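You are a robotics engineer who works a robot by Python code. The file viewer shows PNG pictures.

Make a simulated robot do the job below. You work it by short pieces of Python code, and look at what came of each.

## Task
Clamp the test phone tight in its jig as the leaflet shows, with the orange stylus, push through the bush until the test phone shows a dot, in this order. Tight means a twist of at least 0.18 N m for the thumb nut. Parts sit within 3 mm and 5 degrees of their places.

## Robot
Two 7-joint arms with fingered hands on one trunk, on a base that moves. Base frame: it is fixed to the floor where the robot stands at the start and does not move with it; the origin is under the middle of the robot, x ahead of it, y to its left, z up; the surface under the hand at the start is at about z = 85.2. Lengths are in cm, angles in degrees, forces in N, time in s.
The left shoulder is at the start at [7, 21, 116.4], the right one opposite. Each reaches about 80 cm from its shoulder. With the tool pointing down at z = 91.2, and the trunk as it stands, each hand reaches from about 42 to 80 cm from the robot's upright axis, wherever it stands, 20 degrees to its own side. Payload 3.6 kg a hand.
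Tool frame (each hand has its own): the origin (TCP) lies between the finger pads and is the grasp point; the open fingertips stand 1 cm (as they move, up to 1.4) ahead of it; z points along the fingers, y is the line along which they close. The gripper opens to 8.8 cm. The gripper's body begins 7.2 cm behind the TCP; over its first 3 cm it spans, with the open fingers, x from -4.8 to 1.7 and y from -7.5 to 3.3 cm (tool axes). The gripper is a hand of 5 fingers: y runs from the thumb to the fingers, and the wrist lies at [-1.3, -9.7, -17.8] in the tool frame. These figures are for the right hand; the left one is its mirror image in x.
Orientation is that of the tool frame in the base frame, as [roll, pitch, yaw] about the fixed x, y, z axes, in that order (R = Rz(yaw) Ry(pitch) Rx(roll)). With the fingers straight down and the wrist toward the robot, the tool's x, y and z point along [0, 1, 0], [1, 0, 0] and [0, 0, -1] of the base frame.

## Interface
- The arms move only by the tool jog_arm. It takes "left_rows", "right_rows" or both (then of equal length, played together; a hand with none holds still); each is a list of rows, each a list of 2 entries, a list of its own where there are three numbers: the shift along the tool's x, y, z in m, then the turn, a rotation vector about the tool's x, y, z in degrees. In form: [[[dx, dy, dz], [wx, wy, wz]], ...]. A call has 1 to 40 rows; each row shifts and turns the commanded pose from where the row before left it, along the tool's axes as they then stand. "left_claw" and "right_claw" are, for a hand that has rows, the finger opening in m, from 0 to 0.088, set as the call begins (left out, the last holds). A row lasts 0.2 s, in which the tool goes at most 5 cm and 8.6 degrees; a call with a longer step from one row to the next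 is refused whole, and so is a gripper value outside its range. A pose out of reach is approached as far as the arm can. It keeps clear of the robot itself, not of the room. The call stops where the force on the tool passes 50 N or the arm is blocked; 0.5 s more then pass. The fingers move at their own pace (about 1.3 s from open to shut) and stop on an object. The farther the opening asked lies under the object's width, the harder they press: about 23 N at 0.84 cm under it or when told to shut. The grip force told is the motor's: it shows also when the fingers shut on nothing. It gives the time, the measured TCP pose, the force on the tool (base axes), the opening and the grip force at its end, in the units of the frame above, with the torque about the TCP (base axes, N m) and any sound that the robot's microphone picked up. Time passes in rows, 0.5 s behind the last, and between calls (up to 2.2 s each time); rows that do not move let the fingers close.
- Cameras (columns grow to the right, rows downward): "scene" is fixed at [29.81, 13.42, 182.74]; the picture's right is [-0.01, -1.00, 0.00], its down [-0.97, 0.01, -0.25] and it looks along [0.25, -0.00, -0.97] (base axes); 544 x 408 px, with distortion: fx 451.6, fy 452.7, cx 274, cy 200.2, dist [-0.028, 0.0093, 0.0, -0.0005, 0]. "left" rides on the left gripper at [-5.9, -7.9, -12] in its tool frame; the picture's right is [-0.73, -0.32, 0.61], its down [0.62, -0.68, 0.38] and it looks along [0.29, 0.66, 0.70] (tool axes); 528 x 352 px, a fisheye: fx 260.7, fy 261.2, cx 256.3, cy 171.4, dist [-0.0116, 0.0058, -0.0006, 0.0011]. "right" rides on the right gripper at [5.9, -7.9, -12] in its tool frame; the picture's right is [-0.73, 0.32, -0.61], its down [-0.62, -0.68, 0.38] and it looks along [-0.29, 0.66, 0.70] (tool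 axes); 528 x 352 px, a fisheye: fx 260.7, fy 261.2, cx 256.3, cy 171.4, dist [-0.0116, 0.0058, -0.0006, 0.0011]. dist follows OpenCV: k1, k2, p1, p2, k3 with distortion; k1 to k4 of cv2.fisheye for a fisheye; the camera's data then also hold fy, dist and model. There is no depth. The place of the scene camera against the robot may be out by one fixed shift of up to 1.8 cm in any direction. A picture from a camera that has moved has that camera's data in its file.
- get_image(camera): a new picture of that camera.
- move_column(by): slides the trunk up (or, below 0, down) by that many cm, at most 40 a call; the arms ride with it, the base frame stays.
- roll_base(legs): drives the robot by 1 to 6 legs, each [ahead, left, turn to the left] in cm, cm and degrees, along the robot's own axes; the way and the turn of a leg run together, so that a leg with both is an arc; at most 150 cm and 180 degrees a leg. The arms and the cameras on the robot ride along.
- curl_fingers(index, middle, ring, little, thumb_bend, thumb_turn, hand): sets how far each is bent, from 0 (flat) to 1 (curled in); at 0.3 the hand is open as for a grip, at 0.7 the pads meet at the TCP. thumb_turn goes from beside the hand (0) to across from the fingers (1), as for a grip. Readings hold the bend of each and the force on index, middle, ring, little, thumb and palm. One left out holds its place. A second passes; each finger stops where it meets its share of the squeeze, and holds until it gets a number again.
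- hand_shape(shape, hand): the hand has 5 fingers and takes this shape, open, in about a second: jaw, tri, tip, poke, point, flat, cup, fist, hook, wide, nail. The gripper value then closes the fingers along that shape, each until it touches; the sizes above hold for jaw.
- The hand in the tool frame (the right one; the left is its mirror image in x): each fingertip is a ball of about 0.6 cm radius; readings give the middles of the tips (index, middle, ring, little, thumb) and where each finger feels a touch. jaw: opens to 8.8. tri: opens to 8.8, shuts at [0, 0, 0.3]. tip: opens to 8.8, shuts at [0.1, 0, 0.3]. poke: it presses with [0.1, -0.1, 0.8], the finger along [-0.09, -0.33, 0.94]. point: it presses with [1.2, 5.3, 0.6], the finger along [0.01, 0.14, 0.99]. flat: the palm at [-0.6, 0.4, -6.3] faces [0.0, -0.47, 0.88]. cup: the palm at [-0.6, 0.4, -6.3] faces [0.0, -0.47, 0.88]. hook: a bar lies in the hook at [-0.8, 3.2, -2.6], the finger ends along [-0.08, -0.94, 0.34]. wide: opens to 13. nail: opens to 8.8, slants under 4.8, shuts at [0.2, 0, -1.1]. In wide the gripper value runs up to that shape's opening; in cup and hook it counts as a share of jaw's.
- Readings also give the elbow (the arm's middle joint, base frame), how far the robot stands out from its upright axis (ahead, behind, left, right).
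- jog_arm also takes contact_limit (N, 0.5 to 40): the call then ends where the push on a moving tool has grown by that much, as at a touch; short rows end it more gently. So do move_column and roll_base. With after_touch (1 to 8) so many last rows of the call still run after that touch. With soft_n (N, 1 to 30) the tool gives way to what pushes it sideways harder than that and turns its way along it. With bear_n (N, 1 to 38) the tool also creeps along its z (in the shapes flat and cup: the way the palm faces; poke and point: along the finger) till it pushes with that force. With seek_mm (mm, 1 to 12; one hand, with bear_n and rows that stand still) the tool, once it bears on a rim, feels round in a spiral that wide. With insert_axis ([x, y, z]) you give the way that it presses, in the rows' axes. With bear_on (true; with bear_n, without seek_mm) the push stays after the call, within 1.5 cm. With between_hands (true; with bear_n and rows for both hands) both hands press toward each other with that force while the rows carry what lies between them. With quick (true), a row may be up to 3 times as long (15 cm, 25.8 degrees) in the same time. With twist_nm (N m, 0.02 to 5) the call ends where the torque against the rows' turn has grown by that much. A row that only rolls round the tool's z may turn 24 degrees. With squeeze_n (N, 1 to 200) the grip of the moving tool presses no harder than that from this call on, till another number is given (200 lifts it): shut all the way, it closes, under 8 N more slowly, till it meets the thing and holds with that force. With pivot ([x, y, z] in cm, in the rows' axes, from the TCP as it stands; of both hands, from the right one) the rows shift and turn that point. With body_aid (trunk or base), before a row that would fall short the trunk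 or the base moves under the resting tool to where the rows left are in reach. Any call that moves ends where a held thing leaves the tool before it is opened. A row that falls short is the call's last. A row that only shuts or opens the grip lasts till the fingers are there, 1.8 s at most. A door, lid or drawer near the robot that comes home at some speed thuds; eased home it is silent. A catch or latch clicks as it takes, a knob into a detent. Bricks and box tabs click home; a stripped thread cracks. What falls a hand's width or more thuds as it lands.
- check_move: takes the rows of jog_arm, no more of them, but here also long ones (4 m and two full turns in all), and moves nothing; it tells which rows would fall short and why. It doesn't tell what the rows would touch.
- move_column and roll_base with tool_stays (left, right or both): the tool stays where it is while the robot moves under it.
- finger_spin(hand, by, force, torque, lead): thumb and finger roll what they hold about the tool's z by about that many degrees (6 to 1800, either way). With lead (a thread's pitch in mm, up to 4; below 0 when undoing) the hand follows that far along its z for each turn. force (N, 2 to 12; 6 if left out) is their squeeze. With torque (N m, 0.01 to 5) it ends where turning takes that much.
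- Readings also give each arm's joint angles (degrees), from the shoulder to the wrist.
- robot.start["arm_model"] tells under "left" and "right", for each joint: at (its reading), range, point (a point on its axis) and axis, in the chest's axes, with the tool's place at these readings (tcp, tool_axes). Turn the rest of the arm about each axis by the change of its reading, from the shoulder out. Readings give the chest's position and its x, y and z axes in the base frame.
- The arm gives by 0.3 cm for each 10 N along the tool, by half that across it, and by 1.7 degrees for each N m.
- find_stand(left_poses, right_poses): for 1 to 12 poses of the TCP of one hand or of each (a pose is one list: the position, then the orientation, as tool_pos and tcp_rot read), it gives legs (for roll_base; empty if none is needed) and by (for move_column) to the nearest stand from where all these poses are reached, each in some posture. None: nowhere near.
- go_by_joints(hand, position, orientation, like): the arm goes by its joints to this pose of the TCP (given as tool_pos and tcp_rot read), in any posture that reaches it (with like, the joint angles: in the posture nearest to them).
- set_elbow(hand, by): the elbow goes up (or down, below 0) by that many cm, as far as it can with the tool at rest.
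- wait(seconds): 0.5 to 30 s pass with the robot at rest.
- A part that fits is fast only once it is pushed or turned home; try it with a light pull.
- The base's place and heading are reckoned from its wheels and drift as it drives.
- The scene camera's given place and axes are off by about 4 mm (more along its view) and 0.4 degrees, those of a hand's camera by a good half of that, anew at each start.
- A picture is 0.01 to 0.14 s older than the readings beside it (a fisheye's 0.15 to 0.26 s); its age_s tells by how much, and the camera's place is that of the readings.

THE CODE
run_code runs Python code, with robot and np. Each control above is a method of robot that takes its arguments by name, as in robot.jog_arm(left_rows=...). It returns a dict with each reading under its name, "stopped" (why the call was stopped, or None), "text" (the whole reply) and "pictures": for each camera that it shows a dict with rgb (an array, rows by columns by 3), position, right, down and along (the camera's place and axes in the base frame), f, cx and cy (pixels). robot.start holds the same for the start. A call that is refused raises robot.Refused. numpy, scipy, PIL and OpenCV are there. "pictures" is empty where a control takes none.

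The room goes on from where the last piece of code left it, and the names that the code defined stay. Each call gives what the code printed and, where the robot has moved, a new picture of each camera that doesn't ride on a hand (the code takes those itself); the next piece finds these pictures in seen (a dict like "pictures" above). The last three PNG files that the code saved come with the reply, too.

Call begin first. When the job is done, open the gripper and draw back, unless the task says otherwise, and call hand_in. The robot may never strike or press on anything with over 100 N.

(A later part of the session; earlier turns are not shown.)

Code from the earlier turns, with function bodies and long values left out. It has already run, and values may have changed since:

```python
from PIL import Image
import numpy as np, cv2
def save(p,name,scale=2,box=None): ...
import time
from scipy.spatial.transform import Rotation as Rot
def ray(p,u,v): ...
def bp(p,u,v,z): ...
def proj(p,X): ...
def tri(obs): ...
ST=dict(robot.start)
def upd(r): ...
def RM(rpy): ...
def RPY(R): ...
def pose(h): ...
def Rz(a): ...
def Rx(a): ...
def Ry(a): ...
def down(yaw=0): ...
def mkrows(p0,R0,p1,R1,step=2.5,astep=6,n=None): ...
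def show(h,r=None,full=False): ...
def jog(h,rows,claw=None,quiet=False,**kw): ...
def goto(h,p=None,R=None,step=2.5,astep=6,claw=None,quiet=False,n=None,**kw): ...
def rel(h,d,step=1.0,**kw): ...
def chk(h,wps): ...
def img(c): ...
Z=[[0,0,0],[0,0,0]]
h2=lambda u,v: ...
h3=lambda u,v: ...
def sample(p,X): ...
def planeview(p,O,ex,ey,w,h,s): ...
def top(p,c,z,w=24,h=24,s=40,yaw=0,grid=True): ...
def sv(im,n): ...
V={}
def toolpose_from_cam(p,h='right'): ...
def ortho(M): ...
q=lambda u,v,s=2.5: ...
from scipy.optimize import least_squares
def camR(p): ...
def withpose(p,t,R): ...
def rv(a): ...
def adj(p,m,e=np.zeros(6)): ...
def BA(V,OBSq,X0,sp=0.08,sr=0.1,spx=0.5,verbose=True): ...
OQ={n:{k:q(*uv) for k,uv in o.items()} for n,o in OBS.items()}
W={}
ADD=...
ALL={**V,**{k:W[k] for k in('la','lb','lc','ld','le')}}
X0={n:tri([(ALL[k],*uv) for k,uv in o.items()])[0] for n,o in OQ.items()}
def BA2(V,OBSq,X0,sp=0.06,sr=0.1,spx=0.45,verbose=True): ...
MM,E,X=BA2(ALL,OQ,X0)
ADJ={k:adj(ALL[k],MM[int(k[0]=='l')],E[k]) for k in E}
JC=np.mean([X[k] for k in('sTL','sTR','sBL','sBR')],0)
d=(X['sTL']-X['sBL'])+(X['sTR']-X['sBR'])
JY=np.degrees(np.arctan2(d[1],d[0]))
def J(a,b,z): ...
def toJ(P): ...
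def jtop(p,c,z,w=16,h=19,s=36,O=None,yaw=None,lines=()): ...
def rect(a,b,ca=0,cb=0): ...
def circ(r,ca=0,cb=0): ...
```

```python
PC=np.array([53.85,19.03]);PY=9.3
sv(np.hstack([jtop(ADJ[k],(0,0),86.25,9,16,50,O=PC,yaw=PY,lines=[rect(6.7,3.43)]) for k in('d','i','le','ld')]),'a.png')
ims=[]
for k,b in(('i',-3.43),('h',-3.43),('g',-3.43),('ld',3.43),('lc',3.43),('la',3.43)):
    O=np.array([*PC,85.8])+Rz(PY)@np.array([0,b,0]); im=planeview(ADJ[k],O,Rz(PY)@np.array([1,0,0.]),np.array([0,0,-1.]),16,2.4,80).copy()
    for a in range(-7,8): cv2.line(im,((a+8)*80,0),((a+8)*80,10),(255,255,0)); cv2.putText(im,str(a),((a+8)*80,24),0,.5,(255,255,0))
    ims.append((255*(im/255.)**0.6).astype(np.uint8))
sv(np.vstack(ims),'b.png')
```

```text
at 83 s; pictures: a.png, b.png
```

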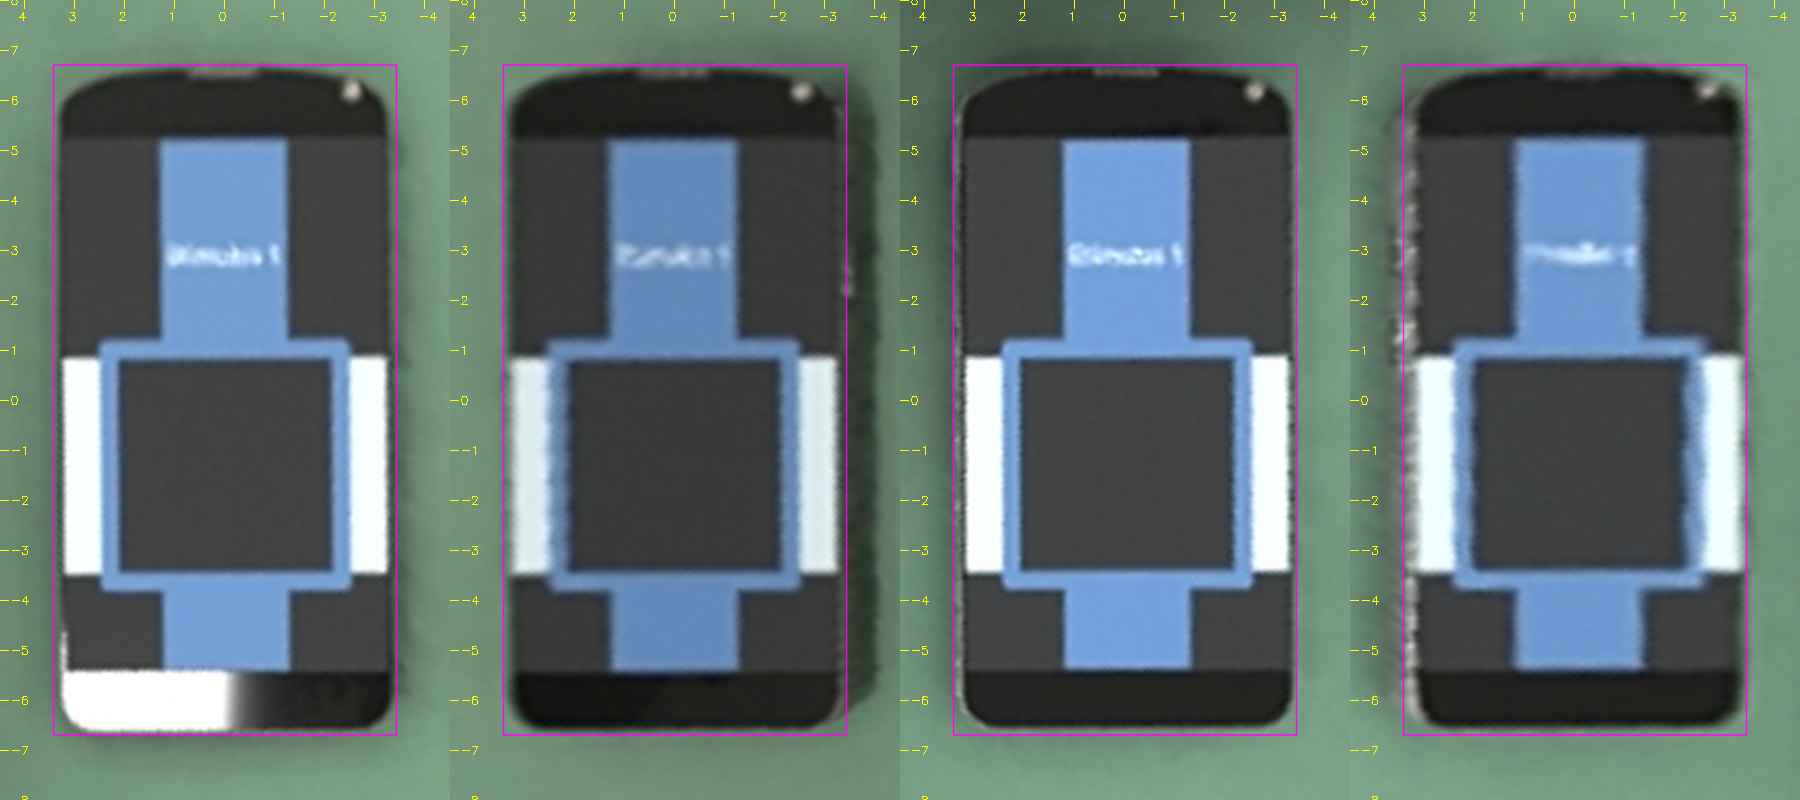

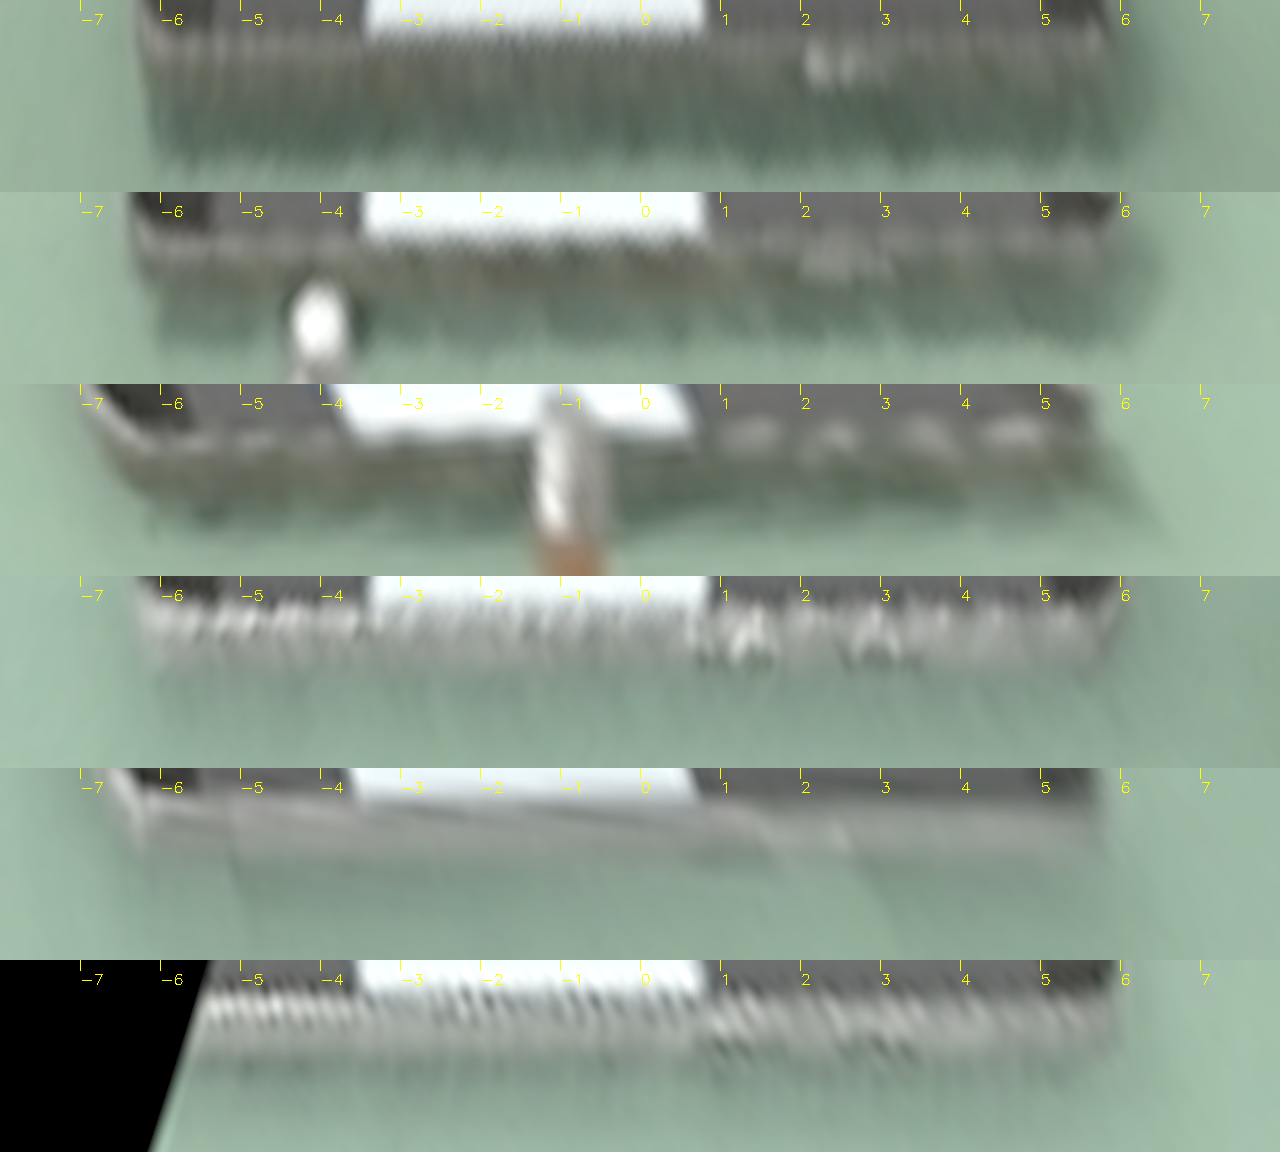

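```python
def cam(h):
    p=img(h); return adj(p,MM[int(h=='left')])
def fine(h,p,R,tol=0.1,atol=0.35,**kw):
    r=goto(h,p,R,quiet=True,**kw)
    for i in range(2):
        if r.get('stopped'): break
        p0,R0=pose(h); a=np.degrees(Rot.from_matrix(R0.T@R).magnitude())
        if np.linalg.norm(p0-p)<tol*1.5 and a<atol: break
        r=goto(h,p,R,quiet=True,n=2,**{k:v for k,v in kw.items() if k=='contact_limit'})
    show(h,r);return r
def T2W(h,x):
    p,R=pose(h);return p+np.asarray(x)@R.T
def over(p,polys=(),pts=(),box=None,s=4,gamma=1.0):
    im=p['rgb']
    if gamma!=1: im=(255*(im/255.)**gamma).astype(np.uint8)
    box=box or (0,0,im.shape[1],im.shape[0])
    im=np.array(Image.fromarray(im).crop(box).resize((int((box[2]-box[0])*s),int((box[3]-box[1])*s)),Image.LANCZOS))
    f=lambda X:((proj(p,X)-np.array(box[:2])+.5)*s-.5)
    for L in polys:
        L=np.array(L,float);LL=np.concatenate([np.linspace(a,b,8) for a,b in zip(L[:-1],L[1:])])
        cv2.polylines(im,[np.round(f(LL)*16).astype(np.int32)],False,(255,0,255),1,cv2.LINE_AA,4)
    for P in pts:
        u=f(np.array(P,float));cv2.drawMarker(im,tuple(int(round(t)) for t in u),(0,255,255),cv2.MARKER_CROSS,9,1)
    return im
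def w3(L,O,yaw,z): return [np.array([O[0],O[1],z])+Rz(yaw)@np.array([a,b,0]) for a,b in L]
upd(robot.hand_shape(shape='tri',hand='left'))
GP=np.array([*PC,0])+Rz(PY)@np.array([0.6,0,0])
goto('left',[55,24,100],down(PY-90),quiet=True)
fine('left',np.array([GP[0],GP[1],89.0]),down(PY-90),step=1.5,claw=0.083)
print(ST['left_fingertips'])
pl=cam('left');pr=cam('right')
tips=T2W('left',ST['left_fingertips'])
sv(over(pl,[w3(rect(6.7,3.43),PC,PY,86.25)],list(tips)+[X[k] for k in('sTL','sBL','sBR')],s=3),'a.png')
sv(over(pr,[w3(rect(6.7,3.43),PC,PY,86.25)],list(tips),box=(160,0,360,160),s=6),'b.png')
```

```text
left pos [54.42, 19.14, 88.99] rot [179.9, -0.2, 9.4] F [-0.3, -0.3, -0.8] M [-0.02, 0.0, 0.0] open 8.13 gf 0.1 ff [0.0, 0.1, 0.0, 0.0, 0.0, 0.1] j [69.8, 49.1, -79.1, 83.0, 108.0, -60.4, -57.3]
   > left joints allow a turn about the tool's z of: [40.0, -180.0]
[[-0.72, 4.65, 0.25], [0.78, 4.67, 0.37], [2.04, -0.53, -4.61], [3.09, -0.67, -5.17], [-0.01, -4.78, 0.25]]
at 91 s; pictures: scene, a.png, b.png
```

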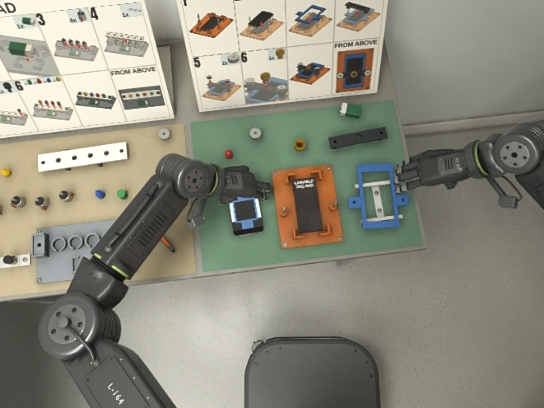

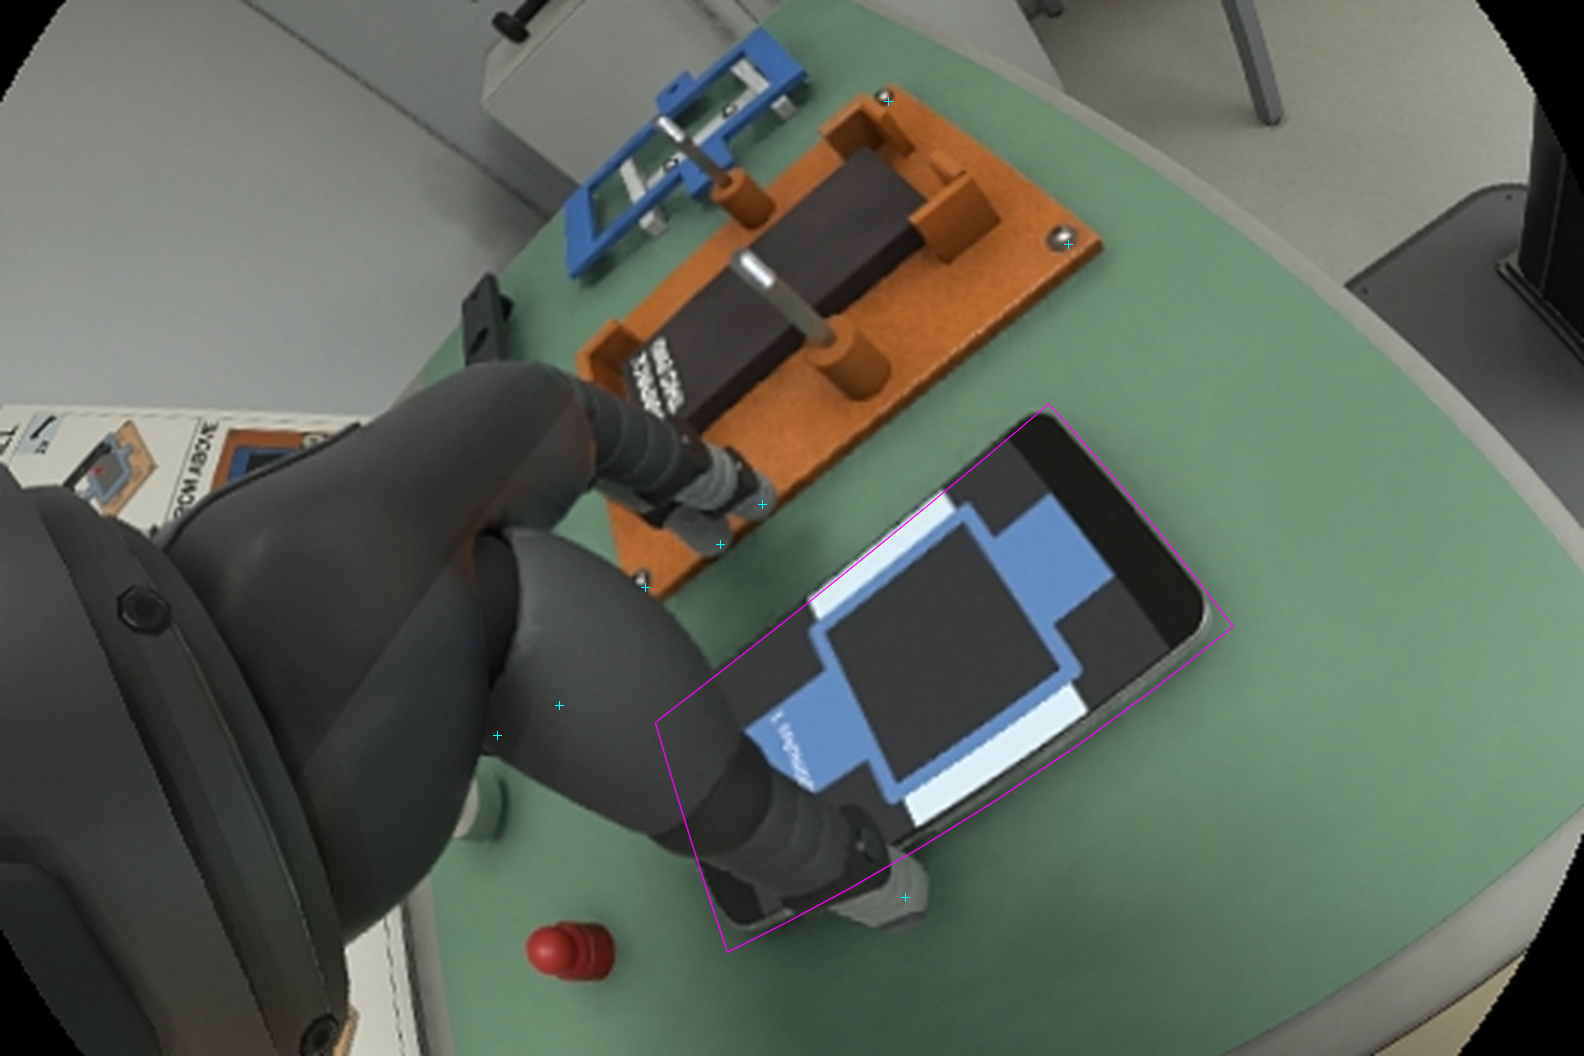

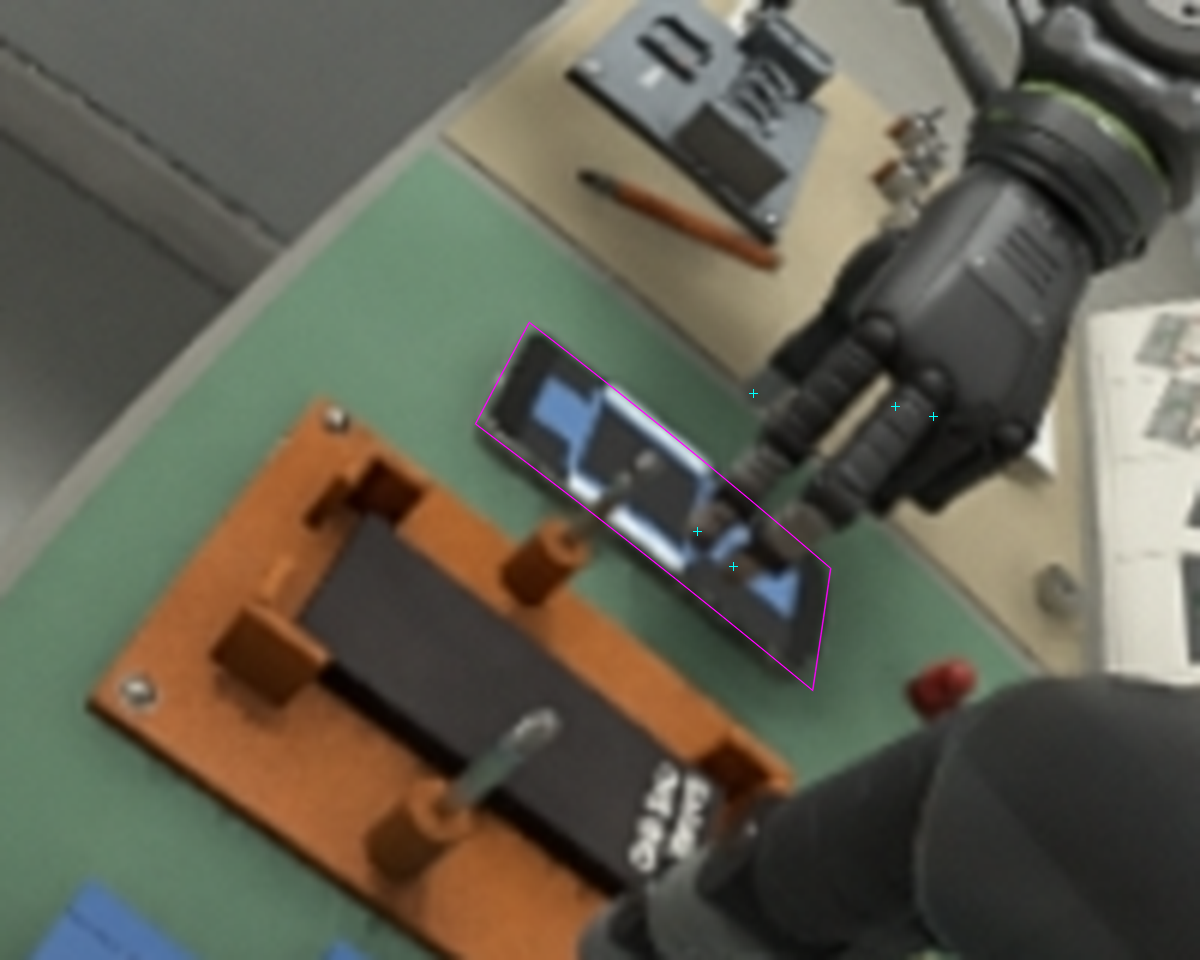

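```python
def dz(h,d,step=0.2,**kw):
    n=int(np.ceil(abs(d)/step)); p,R=pose(h)
    return jog(h,[[(R.T@np.array([0,0,d/n/100])).tolist(),[0,0,0]]]*n,**kw)
rel('left',[0.05,-0.1,-2.0],step=0.7)
r=dz('left',-1.2,0.1,contact_limit=2.5)
print(ST['left_fingertips'])
pl=cam('left');tips=T2W('left',ST['left_fingertips'])
sv(over(pl,[w3(rect(6.7,3.43),PC,PY,86.25)],list(tips)+[X[k] for k in('sTL','sBL','sBR')],box=(170,60,480,352),s=4),'a.png')
```

```text
left pos [54.64, 19.11, 87.0] rot [-179.9, 0.4, 9.3] F [-0.6, 0.0, 0.0] M [0.01, -0.01, -0.03] open 8.13 gf 0.1 ff [0.0, 0.0, 0.0, 0.0, 0.0, 0.1] j [68.4, 48.2, -79.1, 81.3, 107.9, -60.0, -58.4]
   > left joints allow a turn about the tool's z of: [40.0, -180.0]
left pos [54.52, 19.09, 86.22] rot [179.9, 0.2, 9.3] F [-0.1, -0.2, 1.6] M [-0.03, -0.04, 0.01] open 8.13 gf 0.0 ff [0.1, 0.5, 0.0, 0.0, 0.0, 0.0] j [67.4, 47.9, -78.9, 80.6, 107.8, -59.5, -59.3] STOPPED: stopped in row 12 (left hand): the force on the tool changed by as much as was asked; the commanded pose now lies on the row's line, as far along as the tool got
   > left joints allow a turn about the tool's z of: [40.0, -190.0]
   > stopped in row 12 (left hand): the force on the tool changed by as much as was asked; the commanded pose now lies on the row's line, as far along as the tool got
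[[-0.72, 4.65, 0.25], [0.69, 4.69, 0.31], [2.04, -0.53, -4.61], [3.09, -0.67, -5.17], [-0.01, -4.78, 0.25]]
at 95 s; pictures: scene, a.png
```

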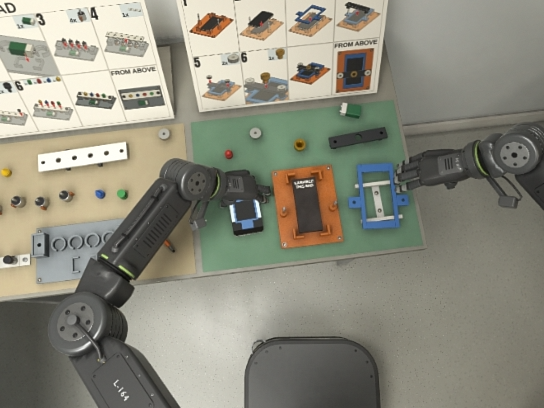

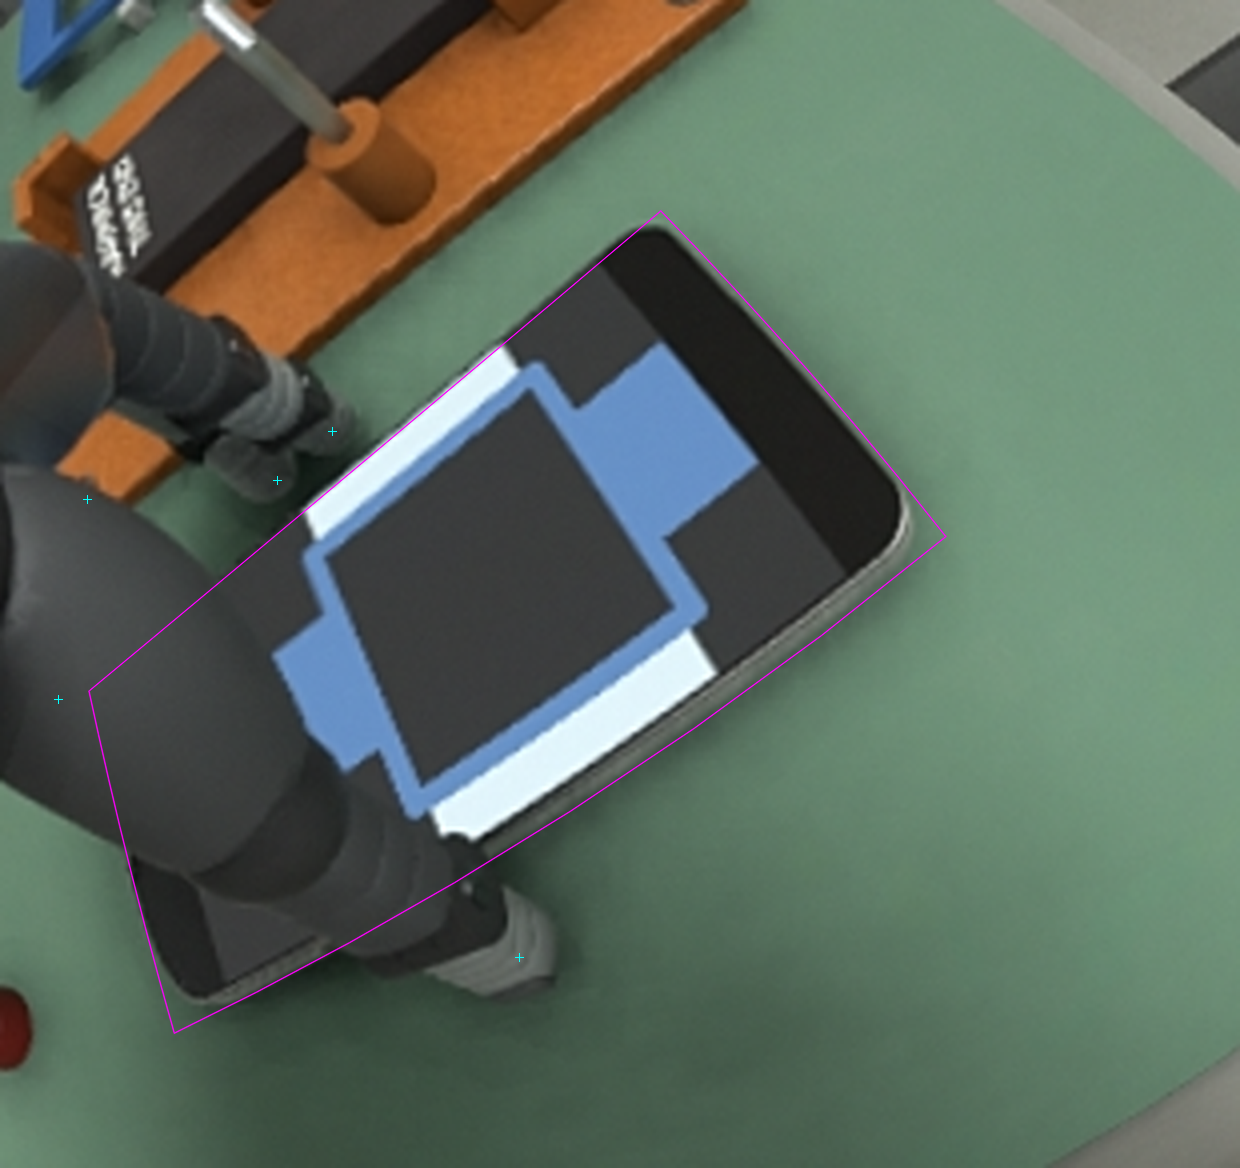

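```python
rel('left',[0,-0.08,0.06])
r=jog('left',[Z]*2,0.0,squeeze_n=14)
r=jog('left',[Z]*2)
print(ST['left_fingertips']);print(r['text'])
pl=cam('left');tips=T2W('left',ST['left_fingertips'])
sv(over(pl,[w3(rect(6.7,3.43),PC,PY,86.25)],list(tips),box=(170,60,480,352),s=4),'a.png')
```

```text
left pos [54.43, 19.08, 86.15] rot [180.0, 0.2, 9.3] F [-0.1, 0.6, -0.2] M [0.02, 0.01, -0.01] open 8.13 gf 0.1 ff [0.1, 0.0, 0.1, 0.1, 0.0, 0.0] j [67.4, 47.9, -78.9, 81.0, 107.6, -59.4, -58.9]
   > left joints allow a turn about the tool's z of: [40.0, -190.0]
left pos [54.43, 19.08, 86.18] rot [180.0, 0.2, 9.3] F [-0.7, 0.1, 0.9] M [-0.02, 0.0, 0.01] open 6.84 gf 13.8 ff [2.9, 8.3, 0.0, 0.0, 11.2, 0.1] j [67.5, 47.9, -78.9, 81.0, 107.6, -59.4, -58.9]
   > left joints allow a turn about the tool's z of: [40.0, -190.0]
   > heard: click
left pos [54.43, 19.07, 86.18] rot [180.0, 0.2, 9.3] F [0.6, -0.4, 1.4] M [0.02, -0.01, -0.01] open 6.84 gf 13.1 ff [3.0, 8.3, 0.0, 0.0, 11.3, 0.0] j [67.5, 47.9, -78.9, 81.0, 107.6, -59.4, -58.9]
   > left joints allow a turn about the tool's z of: [40.0, -190.0]
[[-0.72, 4.01, 0.52], [0.7, 3.81, 0.25], [2.03, -0.54, -5.27], [3.12, -0.47, -5.75], [-0.12, -3.52, 0.36]]
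time: 98.1
left_tool_pos: [54.43, 19.07, 86.18]
left_tcp_rot: [180.0, 0.2, 9.3]
left_contact_force: [0.6, -0.4, 1.4]
left_mean force: [0.17, 0.35, 1.14]
left_moment: [0.02, -0.01, -0.01]
left_opening: 6.84
left_gripper_force: 13.1
left_shape: tri
left_bend: [0.37, 0.41, 1.0, 1.0, 0.42, 0.99]
left_finger forces: [3.0, 8.3, 0.0, 0.0, 11.3, 0.0]
left_fingertips: [[-0.72, 4.01, 0.52], [0.7, 3.81, 0.25], [2.03, -0.54, -5.27], [3.12, -0.47, -5.75], [-0.12, -3.52, 0.36]]
left_touch: [[-0.74, 3.49, 0.07], [0.68, 3.5, 0.36], -, -, [-0.03, -3.19, 0.24]]
left_joint angles: [67.5, 47.9, -78.9, 81.0, 107.6, -59.4, -58.9]
left_elbow: [28.2, 41.76, 109.04]
right_tool_pos: [54.1, -16.14, 98.92]
right_tcp_rot: [179.8, 0.0, 179.9]
right_contact_force: [0.1, -0.4, 0.5]
right_mean force: [-0.19, 0.1, -0.17]
right_moment: [0.01, 0.04, 0.0]
right_opening: 8.31
right_gripper_force: 0.0
right_shape: jaw
right_bend: [0.3, 0.3, 0.3, 0.3, 0.33, 0.97]
right_finger forces: [0.0, 0.0, 0.0, 0.0, 0.1, 0.0]
right_fingertips: [[0.46, 4.87, 0.17], [-0.91, 5.0, 0.42], [-2.27, 4.98, 0.11], [-3.57, 4.84, -1.66], [-0.02, -5.01, 0.13]]
right_joint angles: [87.4, 46.9, -86.5, 84.6, 118.6, -69.3, -57.8]
right_elbow: [29.92, -41.53, 116.41]
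left joints allow a turn about the tool's z of: [40.0, -190.0]
trunk travel left (down, up): [-70.8, 23.2]
robot x, y, heading: [0.01, -0.22, -0.1]
stands out: [60.2, 26.7, 48.8, 48.1]
chest position: [0.37, 0.01, 117.18]
chest axes: [[1.0, 0.0, -0.0032], [0.0, 1.0, -0.0001], [0.0032, 0.0001, 1.0]]
at 98 s; pictures: scene, a.png
```

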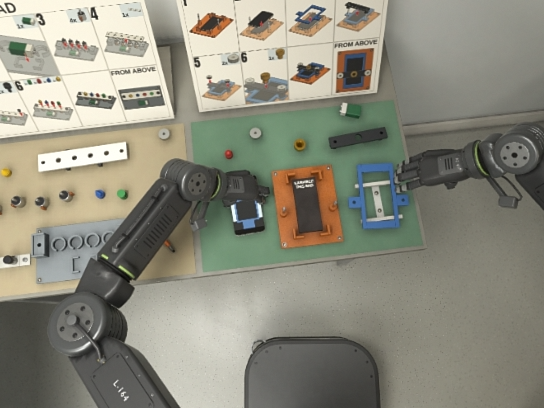

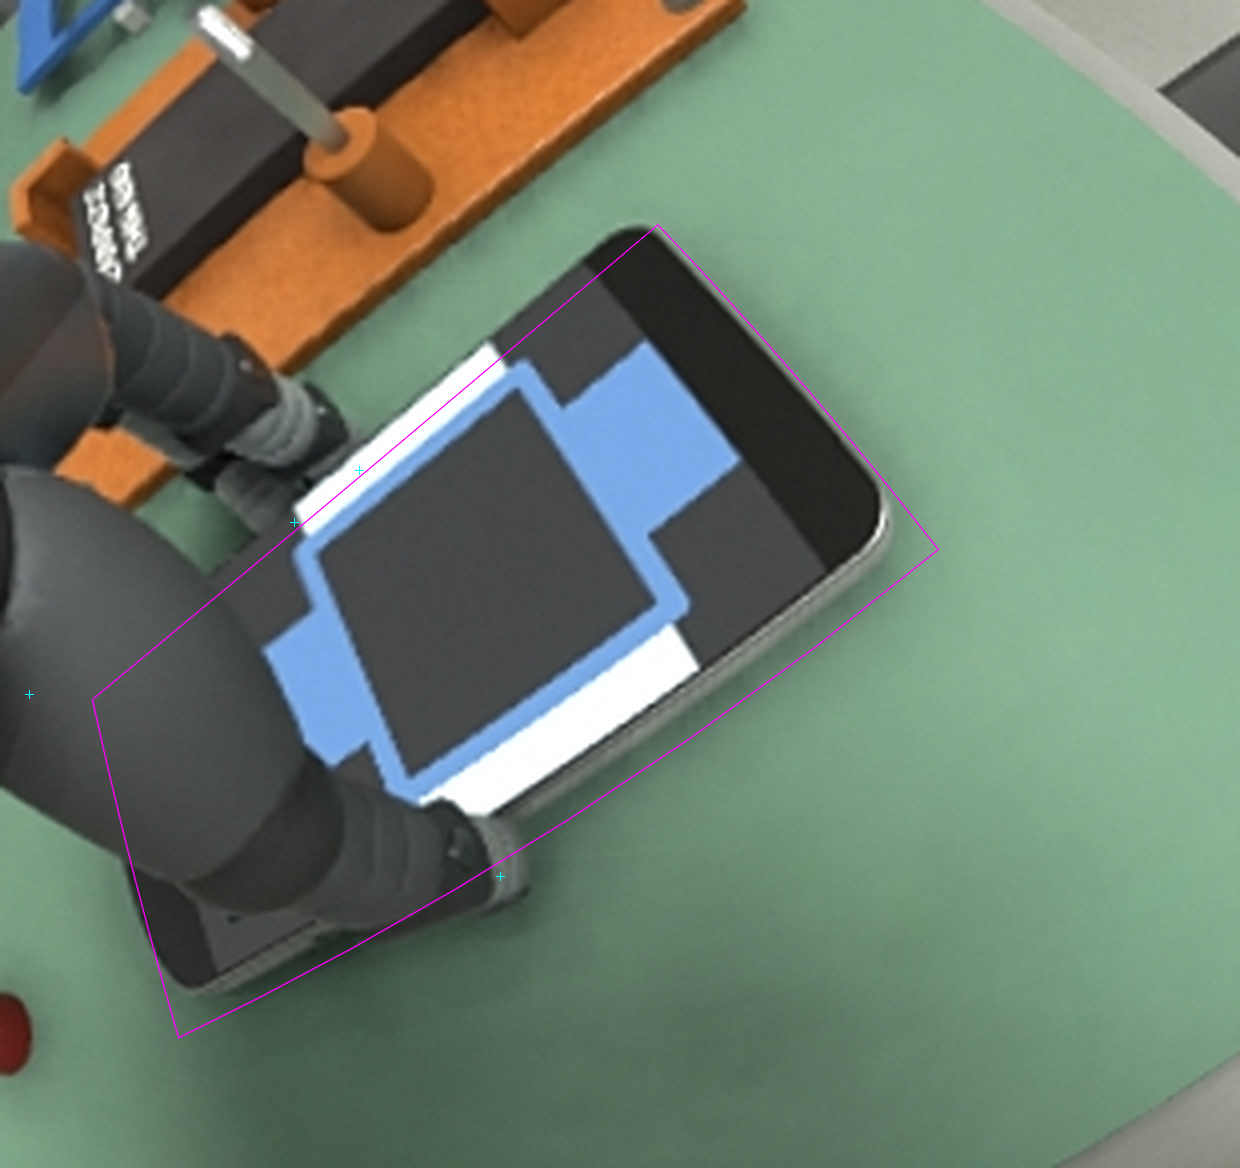

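```python
dz('left',1.5,0.3)
r=jog('left',[Z]*3);print(ST['left_mean force'],ST['left_fingertips'],ST.get('left_touch'))
from scipy.ndimage import map_coordinates, gaussian_filter1d
def segpts(segs,ds=0.25):
    P=[];T=[]
    for a,b in segs:
        a=np.array(a,float);b=np.array(b,float);L=np.linalg.norm(b-a);n=max(1,int(round(L/ds)))
        for t in (np.arange(n)+.5)/n: P.append(a+(b-a)*t);T.append((b-a)/L)
    return np.array(P),np.array(T)
def circpts(c,r,n=20):
    t=np.arange(n)*2*np.pi/n
    return np.array(c)+r*np.stack([np.cos(t),np.sin(t),0*t],1),np.stack([-np.sin(t),np.cos(t),0*t],1)
def cat(*L): return np.concatenate([l[0] for l in L]),np.concatenate([l[1] for l in L])
def polysegs(L,z,trim=0.15):
    S=[]
    for a,b in zip(L[:-1],L[1:]):
        a=np.array([*a,z]);b=np.array([*b,z]);d=(b-a)/np.linalg.norm(b-a);S.append((a+d*trim,b-d*trim))
    return S
def findedges(p,Pw,Tw,r,mask=None,thr=6):
    im=p['rgb'].astype(float)
    uv=proj(p,Pw);t=proj(p,Pw+0.02*Tw)-uv;t/=np.linalg.norm(t,axis=1)[:,None];nn=np.stack([-t[:,1],t[:,0]],1)
    s=np.arange(-r-1.5,r+1.51,0.25);prof=0
    for o in(-0.8,0,0.8):
        Q=uv[:,None]+s[None,:,None]*nn[:,None]+o*t[:,None]
        prof=prof+np.stack([map_coordinates(im[...,c],[Q[...,1],Q[...,0]],order=1,mode='nearest') for c in range(3)],-1)/3
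    g=np.linalg.norm(gaussian_filter1d(prof,2.2,axis=1,order=1),axis=2)*4
    pk=np.zeros_like(g,bool);pk[:,1:-1]=(g[:,1:-1]>=g[:,:-2])&(g[:,1:-1]>g[:,2:]);pk&=(np.abs(s)<=r)[None]
    sc=np.where(pk,np.minimum(g,60)*np.exp(-.5*(s/(0.8*r))**2)[None],0);i=np.clip(sc.argmax(1),1,len(s)-2);I=np.arange(len(uv))
    a,b,c=g[I,i-1],g[I,i],g[I,i+1];off=s[i]+0.25*np.clip(.5*(a-c)/np.minimum(a-2*b+c,-1e-6),-1,1)
    H,Wd=im.shape[:2]
    ok=(sc[I,i]>0)&(b>thr)&(uv[:,0]>3)&(uv[:,0]<Wd-4)&(uv[:,1]>3)&(uv[:,1]<H-4)
    if p.get('model')=='fisheye': ok&=np.hypot(uv[:,0]-p['cx'],uv[:,1]-p['cy'])<272
    if mask is not None: ok&=~mask[np.clip(uv[:,1].round().astype(int),0,H-1),np.clip(uv[:,0].round().astype(int),0,Wd-1)]
    return uv+off[:,None]*nn,nn,ok
def track(views,model,t0,R0,sig=(1,1,1,5,5,5),rs=(6,4,2.5,2,1.5),masks=None,verbose=True):
    x=np.zeros(6);sig=np.array(sig,float);masks=masks or [None]*len(views)
    def PO(x): return t0+x[:3],rv(x[3:])@R0
    for r in rs:
        t,R=PO(x);D=[]
        for p,mk in zip(views,masks):
            P,T=model(R.T@(p['position']-t)) if callable(model) else model
            e,nn,ok=findedges(p,t+P@R.T,T@R.T,r,mk);D.append((p,P[ok],e[ok],nn[ok]))
        def f(x):
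            t,R=PO(x);rr=np.concatenate([((proj(p,t+P@R.T)-e)*nn).sum(1) for p,P,e,nn in D]);c=max(r/5,0.35)
            return np.concatenate([np.sign(rr)*np.sqrt(np.log1p((rr/c)**2))*c/0.8,x/sig])
        s=least_squares(f,x);x=s.x
    t,R=PO(x);rr=np.concatenate([((proj(p,t+P@R.T)-e)*nn).sum(1) for p,P,e,nn in D])
    if verbose: print('  fit t',t,'rpy',RPY(R),'n',len(rr),'med px %.2f'%np.median(np.abs(rr)),'sd',np.sqrt(np.diag(np.linalg.inv(s.jac.T@s.jac))))
    return t,R
def dots(p,items,box=None,s=4,gamma=1.0,mask=None):
    im=over(p,box=box,s=s,gamma=gamma);box=box or (0,0)
    for (model,t,R),col in zip(items,[(255,0,255),(0,255,255),(255,255,0),(255,0,0)]):
        P,T=model(R.T@(p['position']-t)) if callable(model) else model
        uv=proj(p,t+P@R.T)
        for u in uv:
            if mask is not None and 0<=u[0]<527 and 0<=u[1]<351 and mask[int(u[1]),int(u[0])]: continue
            u=(u-np.array(box[:2])+.5)*s-.5
            if abs(u).max()<5000: cv2.circle(im,tuple(np.round(u*16).astype(int).tolist()),20,col,-1,cv2.LINE_AA,4)
    return im
def pm(polys,s=1):
    m=np.zeros((352,528),np.uint8)
    for L in polys: cv2.fillPoly(m,[np.round(np.array(L)/s).astype(np.int32)],1)
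    return cv2.dilate(m,np.ones((7,7),np.uint8))>0
MKR=pm([[(1320,340),(1160,410),(985,325),(860,278),(805,290),(640,385),(680,445),(720,460),(655,595),(490,725),(500,775),(620,760),(880,610),(995,785),(1010,880),(1320,880)]],2.5)
MKL=pm([[(0,385),(135,440),(300,350),(440,298),(480,310),(640,395),(600,460),(550,485),(620,610),(780,745),(770,785),(660,765),(410,625),(290,785),(280,880),(0,880)]],2.5)
def phone_model(w=(2.12,2.48,1.27,3.22),a=(0.84,-3.44,1.2,-3.8,5.2,-5.44)):
    S=polysegs([(a[0],w[0]),(a[0],-w[0]),(a[1],-w[0]),(a[1],w[0]),(a[0],w[0])],0)
    S+=polysegs([(a[2],w[1]),(a[2],w[2]),(a[4],w[2]),(a[4],-w[2]),(a[2],-w[2]),(a[2],-w[1])],0)
    S+=polysegs([(a[3],w[1]),(a[3],w[2]),(a[5],w[2]),(a[5],-w[2]),(a[3],-w[2]),(a[3],-w[1])],0)
    for sg in(1,-1): S+=polysegs([(a[0],sg*w[1]),(a[0],sg*w[3])],0)+polysegs([(a[1],sg*w[1]),(a[1],sg*w[3])],0)
    return segpts(S)
PH=phone_model()
for k in('d','e','i','h','le','ld'):
    print(k);track([ADJ[k]],PH,np.array([*PC,86.25]),Rz(PY),masks=[MKL if k[0]=='l' else MKR])
pl=cam('left')
t,R=track([pl],PH,np.array([53.85,18.7,87.85]),Rz(PY),masks=[MKL])
sv(dots(pl,[(PH,t,R)],box=(170,60,480,352)),'a.png')
```

```text
left pos [54.66, 18.96, 87.75] rot [180.0, 0.2, 9.3] F [-0.1, 0.4, -2.1] M [0.04, -0.01, 0.02] open 6.85 gf 13.8 ff [2.6, 8.4, 0.0, 0.1, 11.5, 0.0] j [68.7, 48.4, -78.3, 82.0, 107.5, -60.7, -57.6]
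   > left joints allow a turn about the tool's z of: [40.0, -180.0]
left pos [54.65, 18.97, 87.75] rot [180.0, 0.2, 9.3] F [-0.3, 0.3, -0.4] M [0.01, 0.01, 0.0] open 6.85 gf 13.8 ff [2.7, 8.3, 0.0, 0.0, 11.3, 0.0] j [68.7, 48.4, -78.3, 82.0, 107.5, -60.7, -57.6]
   > left joints allow a turn about the tool's z of: [40.0, -180.0]
[0.06, 0.0, -1.83] [[-0.68, 3.83, 0.5], [0.7, 3.81, 0.25], [2.11, -0.46, -5.49], [3.0, -0.49, -5.92], [-0.07, -3.49, 0.33]] [[-0.73, 3.41, 0.19], [0.67, 3.6, 0.33], None, None, [0.05, -3.13, 0.3]]
d
  fit t [53.84 19.03 86.28] rpy [ 0.39 -0.26  9.65] n 146 med px 0.13 sd [0.02 0.01 0.09 1.87 0.99 0.18]
e
  fit t [53.87 19.05 86.23] rpy [-0.   -0.06  9.58] n 146 med px 0.09 sd [0.08 0.03 0.13 0.82 0.58 0.21]
i
  fit t [53.84 19.04 86.27] rpy [ 0.41 -0.22  9.42] n 146 med px 0.09 sd [0.01 0.04 0.07 0.68 0.6  0.34]
h
  fit t [53.84 19.05 86.26] rpy [ 0.79 -0.33  9.41] n 146 med px 0.12 sd [0.02 0.08 0.09 0.89 0.63 0.45]
le
  fit t [53.87 18.98 86.2 ] rpy [-1.14 -0.6   9.59] n 146 med px 0.14 sd [0.01 0.02 0.06 1.22 0.91 0.25]
ld
  fit t [53.88 18.96 86.25] rpy [-0.32 -0.53  9.63] n 143 med px 0.09 sd [0.01 0.06 0.08 0.7  0.59 0.41]
  fit t [53.96 18.69 87.6 ] rpy [-1.33 -3.88  9.02] n 106 med px 0.10 sd [0.02 0.03 0.04 0.51 0.56 0.25]
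at 100 s; pictures: scene, a.png
```

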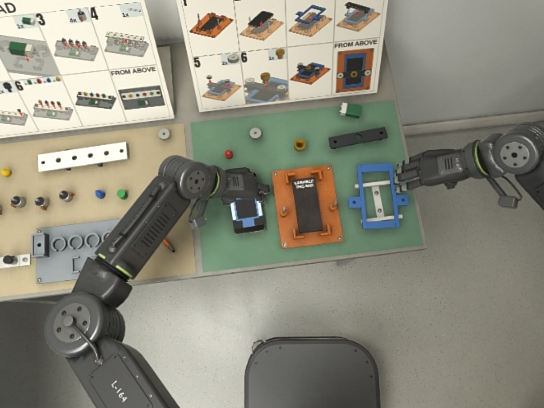

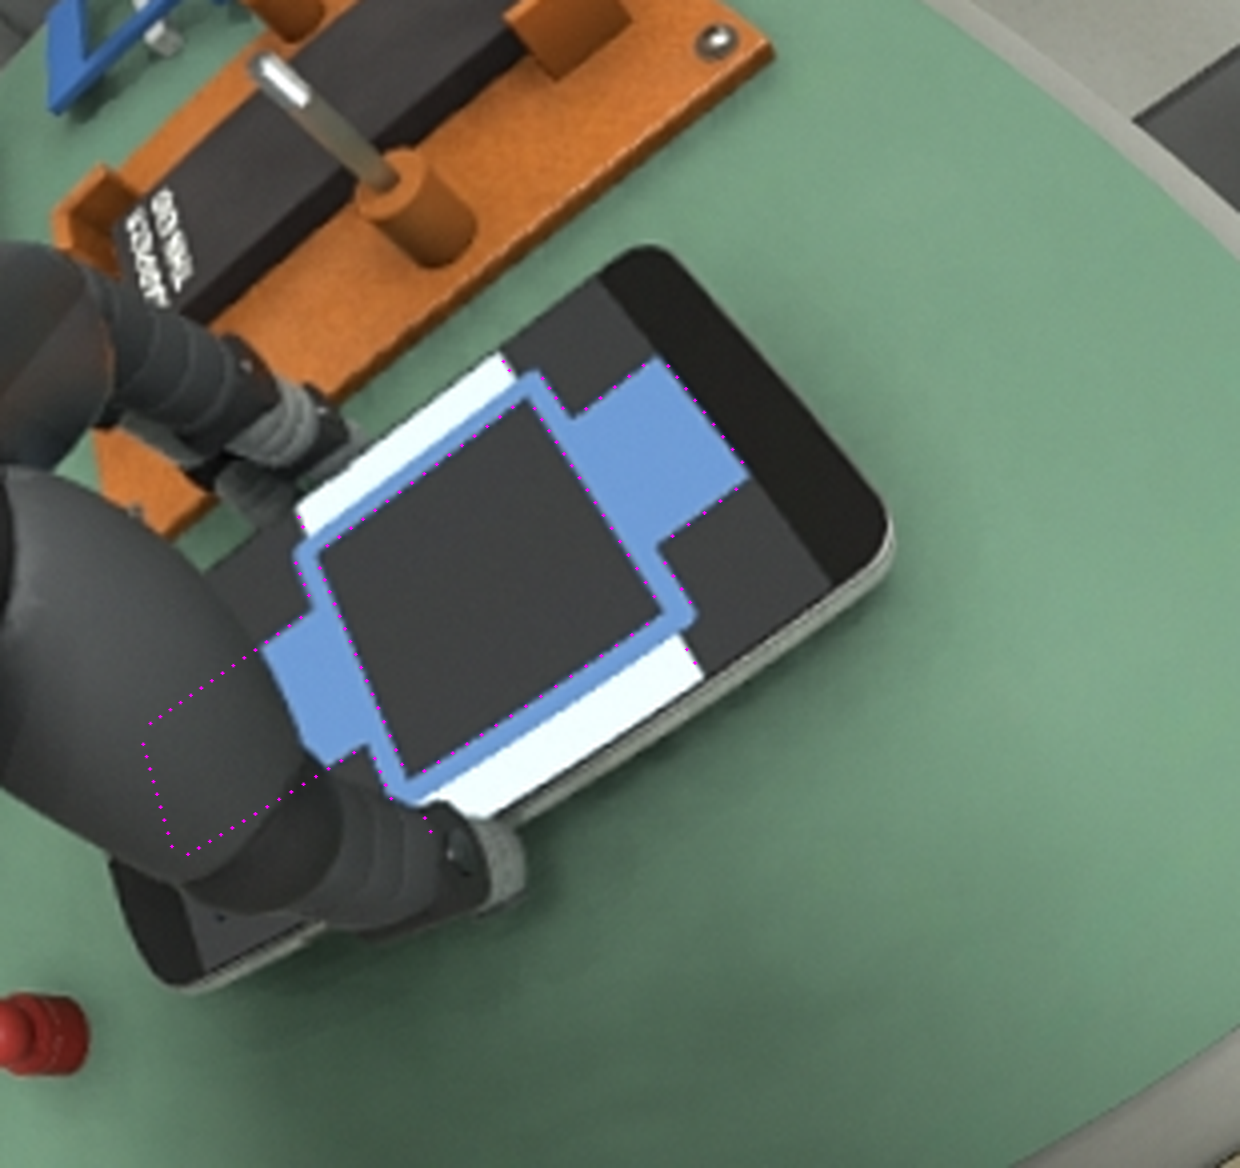

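```python
def cyl(c,r,z0,z1,camo,ds=0.25):
    d=np.array(c)-camo[:2];L=np.linalg.norm(d);d=d/L;n=np.array([-d[1],d[0]]);k=min(r/L,.9)
    S=[]
    for sg in(1,-1):
        o=np.array(c)+r*(sg*n*np.sqrt(1-k*k)-d*k);S.append(([*o,z0],[*o,z1]))
    return S
JP=dict(pa=8.6,pb=6.6,pz=-0.1,qa=5.93,qb=2.55,qz=0.78,sa=-1.32,sb=5.4,sr=0.28,sz=5.5,postr=0.8,postz=1.65,bz=1.68,ba=7.25,bb=3.9)
def segn(S,n):
    P=[];T=[]
    for a,b in S:
        a=np.array(a,float);b=np.array(b,float);L=np.linalg.norm(b-a)
        for t in (np.arange(n)+.5)/n: P.append(a+(b-a)*t);T.append((b-a)/L)
    return np.array(P),np.array(T)
def jig_model(camo,g=None,parts='pqsobt'):
    g=g or JP;L=[]
    if 'p' in parts:L.append(segn(polysegs(rect(g['pa'],g['pb']),g['pz']),36))
    if 'q' in parts:L.append(segn(polysegs(rect(g['qa'],g['qb']),g['qz']),20))
    for sg in(1,-1):
        c=(g['sa'],sg*g['sb'])
        if 's' in parts:L.append(segn(cyl(c,g['sr'],g['postz']+1.6,g['sz']-.15,camo),10))
        if 't' in parts:
            P,T=circpts([*c,g['sz']],g['sr'],12);L.append((P,T))
        if 'o' in parts:
            L.append(segn(cyl(c,g['postr'],0.2,g['postz']-.15,camo),5));L.append(circpts([*c,g['postz']],g['postr'],16))
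        if 'b' in parts:
            for sa in(1,-1):
                L.append(segn([([sa*g['ba'],sg*2.0,g['bz']],[sa*g['ba'],sg*3.3,g['bz']]),([sa*5.3,sg*g['bb'],g['bz']],[sa*7.0,sg*g['bb'],g['bz']])],5))
    return cat(*L)
def fitmodel(views,masks,model,g,free,t0,R0,rs=(3,2,1.5),sig=(.07,.07,.07,.15,.15,.15)):
    g=dict(g);n=len(views);x=np.concatenate([[g[k] for k in free],np.zeros(6+6*n)]);nf=len(free);x00=x.copy()
    def un(x):
        gg=dict(g);gg.update(zip(free,x[:nf]));return gg,t0+x[nf:nf+3],rv(x[nf+3:nf+6])@R0,x[nf+6:].reshape(n,6)
    for r in rs:
        gg,t,R,E=un(x);D=[]
        for p,mk,e6 in zip(views,masks,E):
            ti=t+e6[:3];Ri=rv(e6[3:])@R;P,T=model(Ri.T@(p['position']-ti),gg);D.append(findedges(p,ti+P@Ri.T,T@Ri.T,r,mk))
        def f(x):
            gg,t,R,E=un(x);rr=[]
            for p,e6,(e,nn,ok) in zip(views,E,D):
                ti=t+e6[:3];Ri=rv(e6[3:])@R;P,T=model(Ri.T@(p['position']-ti),gg);rr.append(((proj(p,ti+P@Ri.T)-e)*nn).sum(1)[ok])
            rr=np.concatenate(rr);c=.35
            return np.concatenate([np.sign(rr)*np.sqrt(np.log1p((rr/c)**2))*c/.8,(E/np.array(sig)).ravel(),(x-x00)[:nf+6]/np.array([.4]*nf+[1,1,1,2,2,5])])
        x=least_squares(f,x,max_nfev=8).x
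    gg,t,R,E=un(x);print({k:round(float(v),3) for k,v in gg.items()},t,RPY(R));print(E)
    return gg,t,R,E
ks=['c','f','g','h','i','j','le','ld','e']
t0_=time.time()
JP,JT,JR,EE=fitmodel([ADJ[k] for k in ks],[MKL if k[0]=='l' else MKR for k in ks],jig_model,JP,[k for k in JP if k!='pz'],JC.copy(),Rz(JY));print(time.time()-t0_)
sv(dots(ADJ['h'],[(jig_model,JT+EE[3,:3],rv(EE[3,3:])@JR)],box=(0,100,240,330),s=6),'a.png')
sv(dots(ADJ['le'],[(jig_model,JT+EE[6,:3],rv(EE[6,3:])@JR)],box=(245,45,435,220),s=7),'b.png')
```

```text
{'pa': 8.78, 'pb': 6.774, 'pz': -0.1, 'qa': 6.006, 'qb': 2.584, 'qz': 0.912, 'sa': -1.303, 'sb': 5.408, 'sr': 0.263, 'sz': 5.655, 'postr': 0.786, 'postz': 1.886, 'bz': 1.861, 'ba': 7.229, 'bb': 3.918} [53.65  5.23 85.98] [-0.04 -0.21  6.71]
[[-0.01  0.01  0.    0.05 -0.02 -0.04]
 [-0.01  0.    0.04  0.05  0.06 -0.07]
 [ 0.    0.   -0.01  0.08 -0.07  0.17]
 [ 0.    0.03 -0.08  0.11 -0.02 -0.01]
 [ 0.   -0.01 -0.02 -0.06  0.05  0.  ]
 [-0.04 -0.02 -0.02 -0.05  0.06 -0.  ]
 [ 0.03 -0.03  0.02 -0.1  -0.02 -0.02]
 [ 0.04 -0.01  0.05 -0.04 -0.07 -0.02]
 [-0.01  0.02  0.02 -0.03  0.04 -0.01]]
83.3364520072937
at 100 s; pictures: a.png, b.png
```

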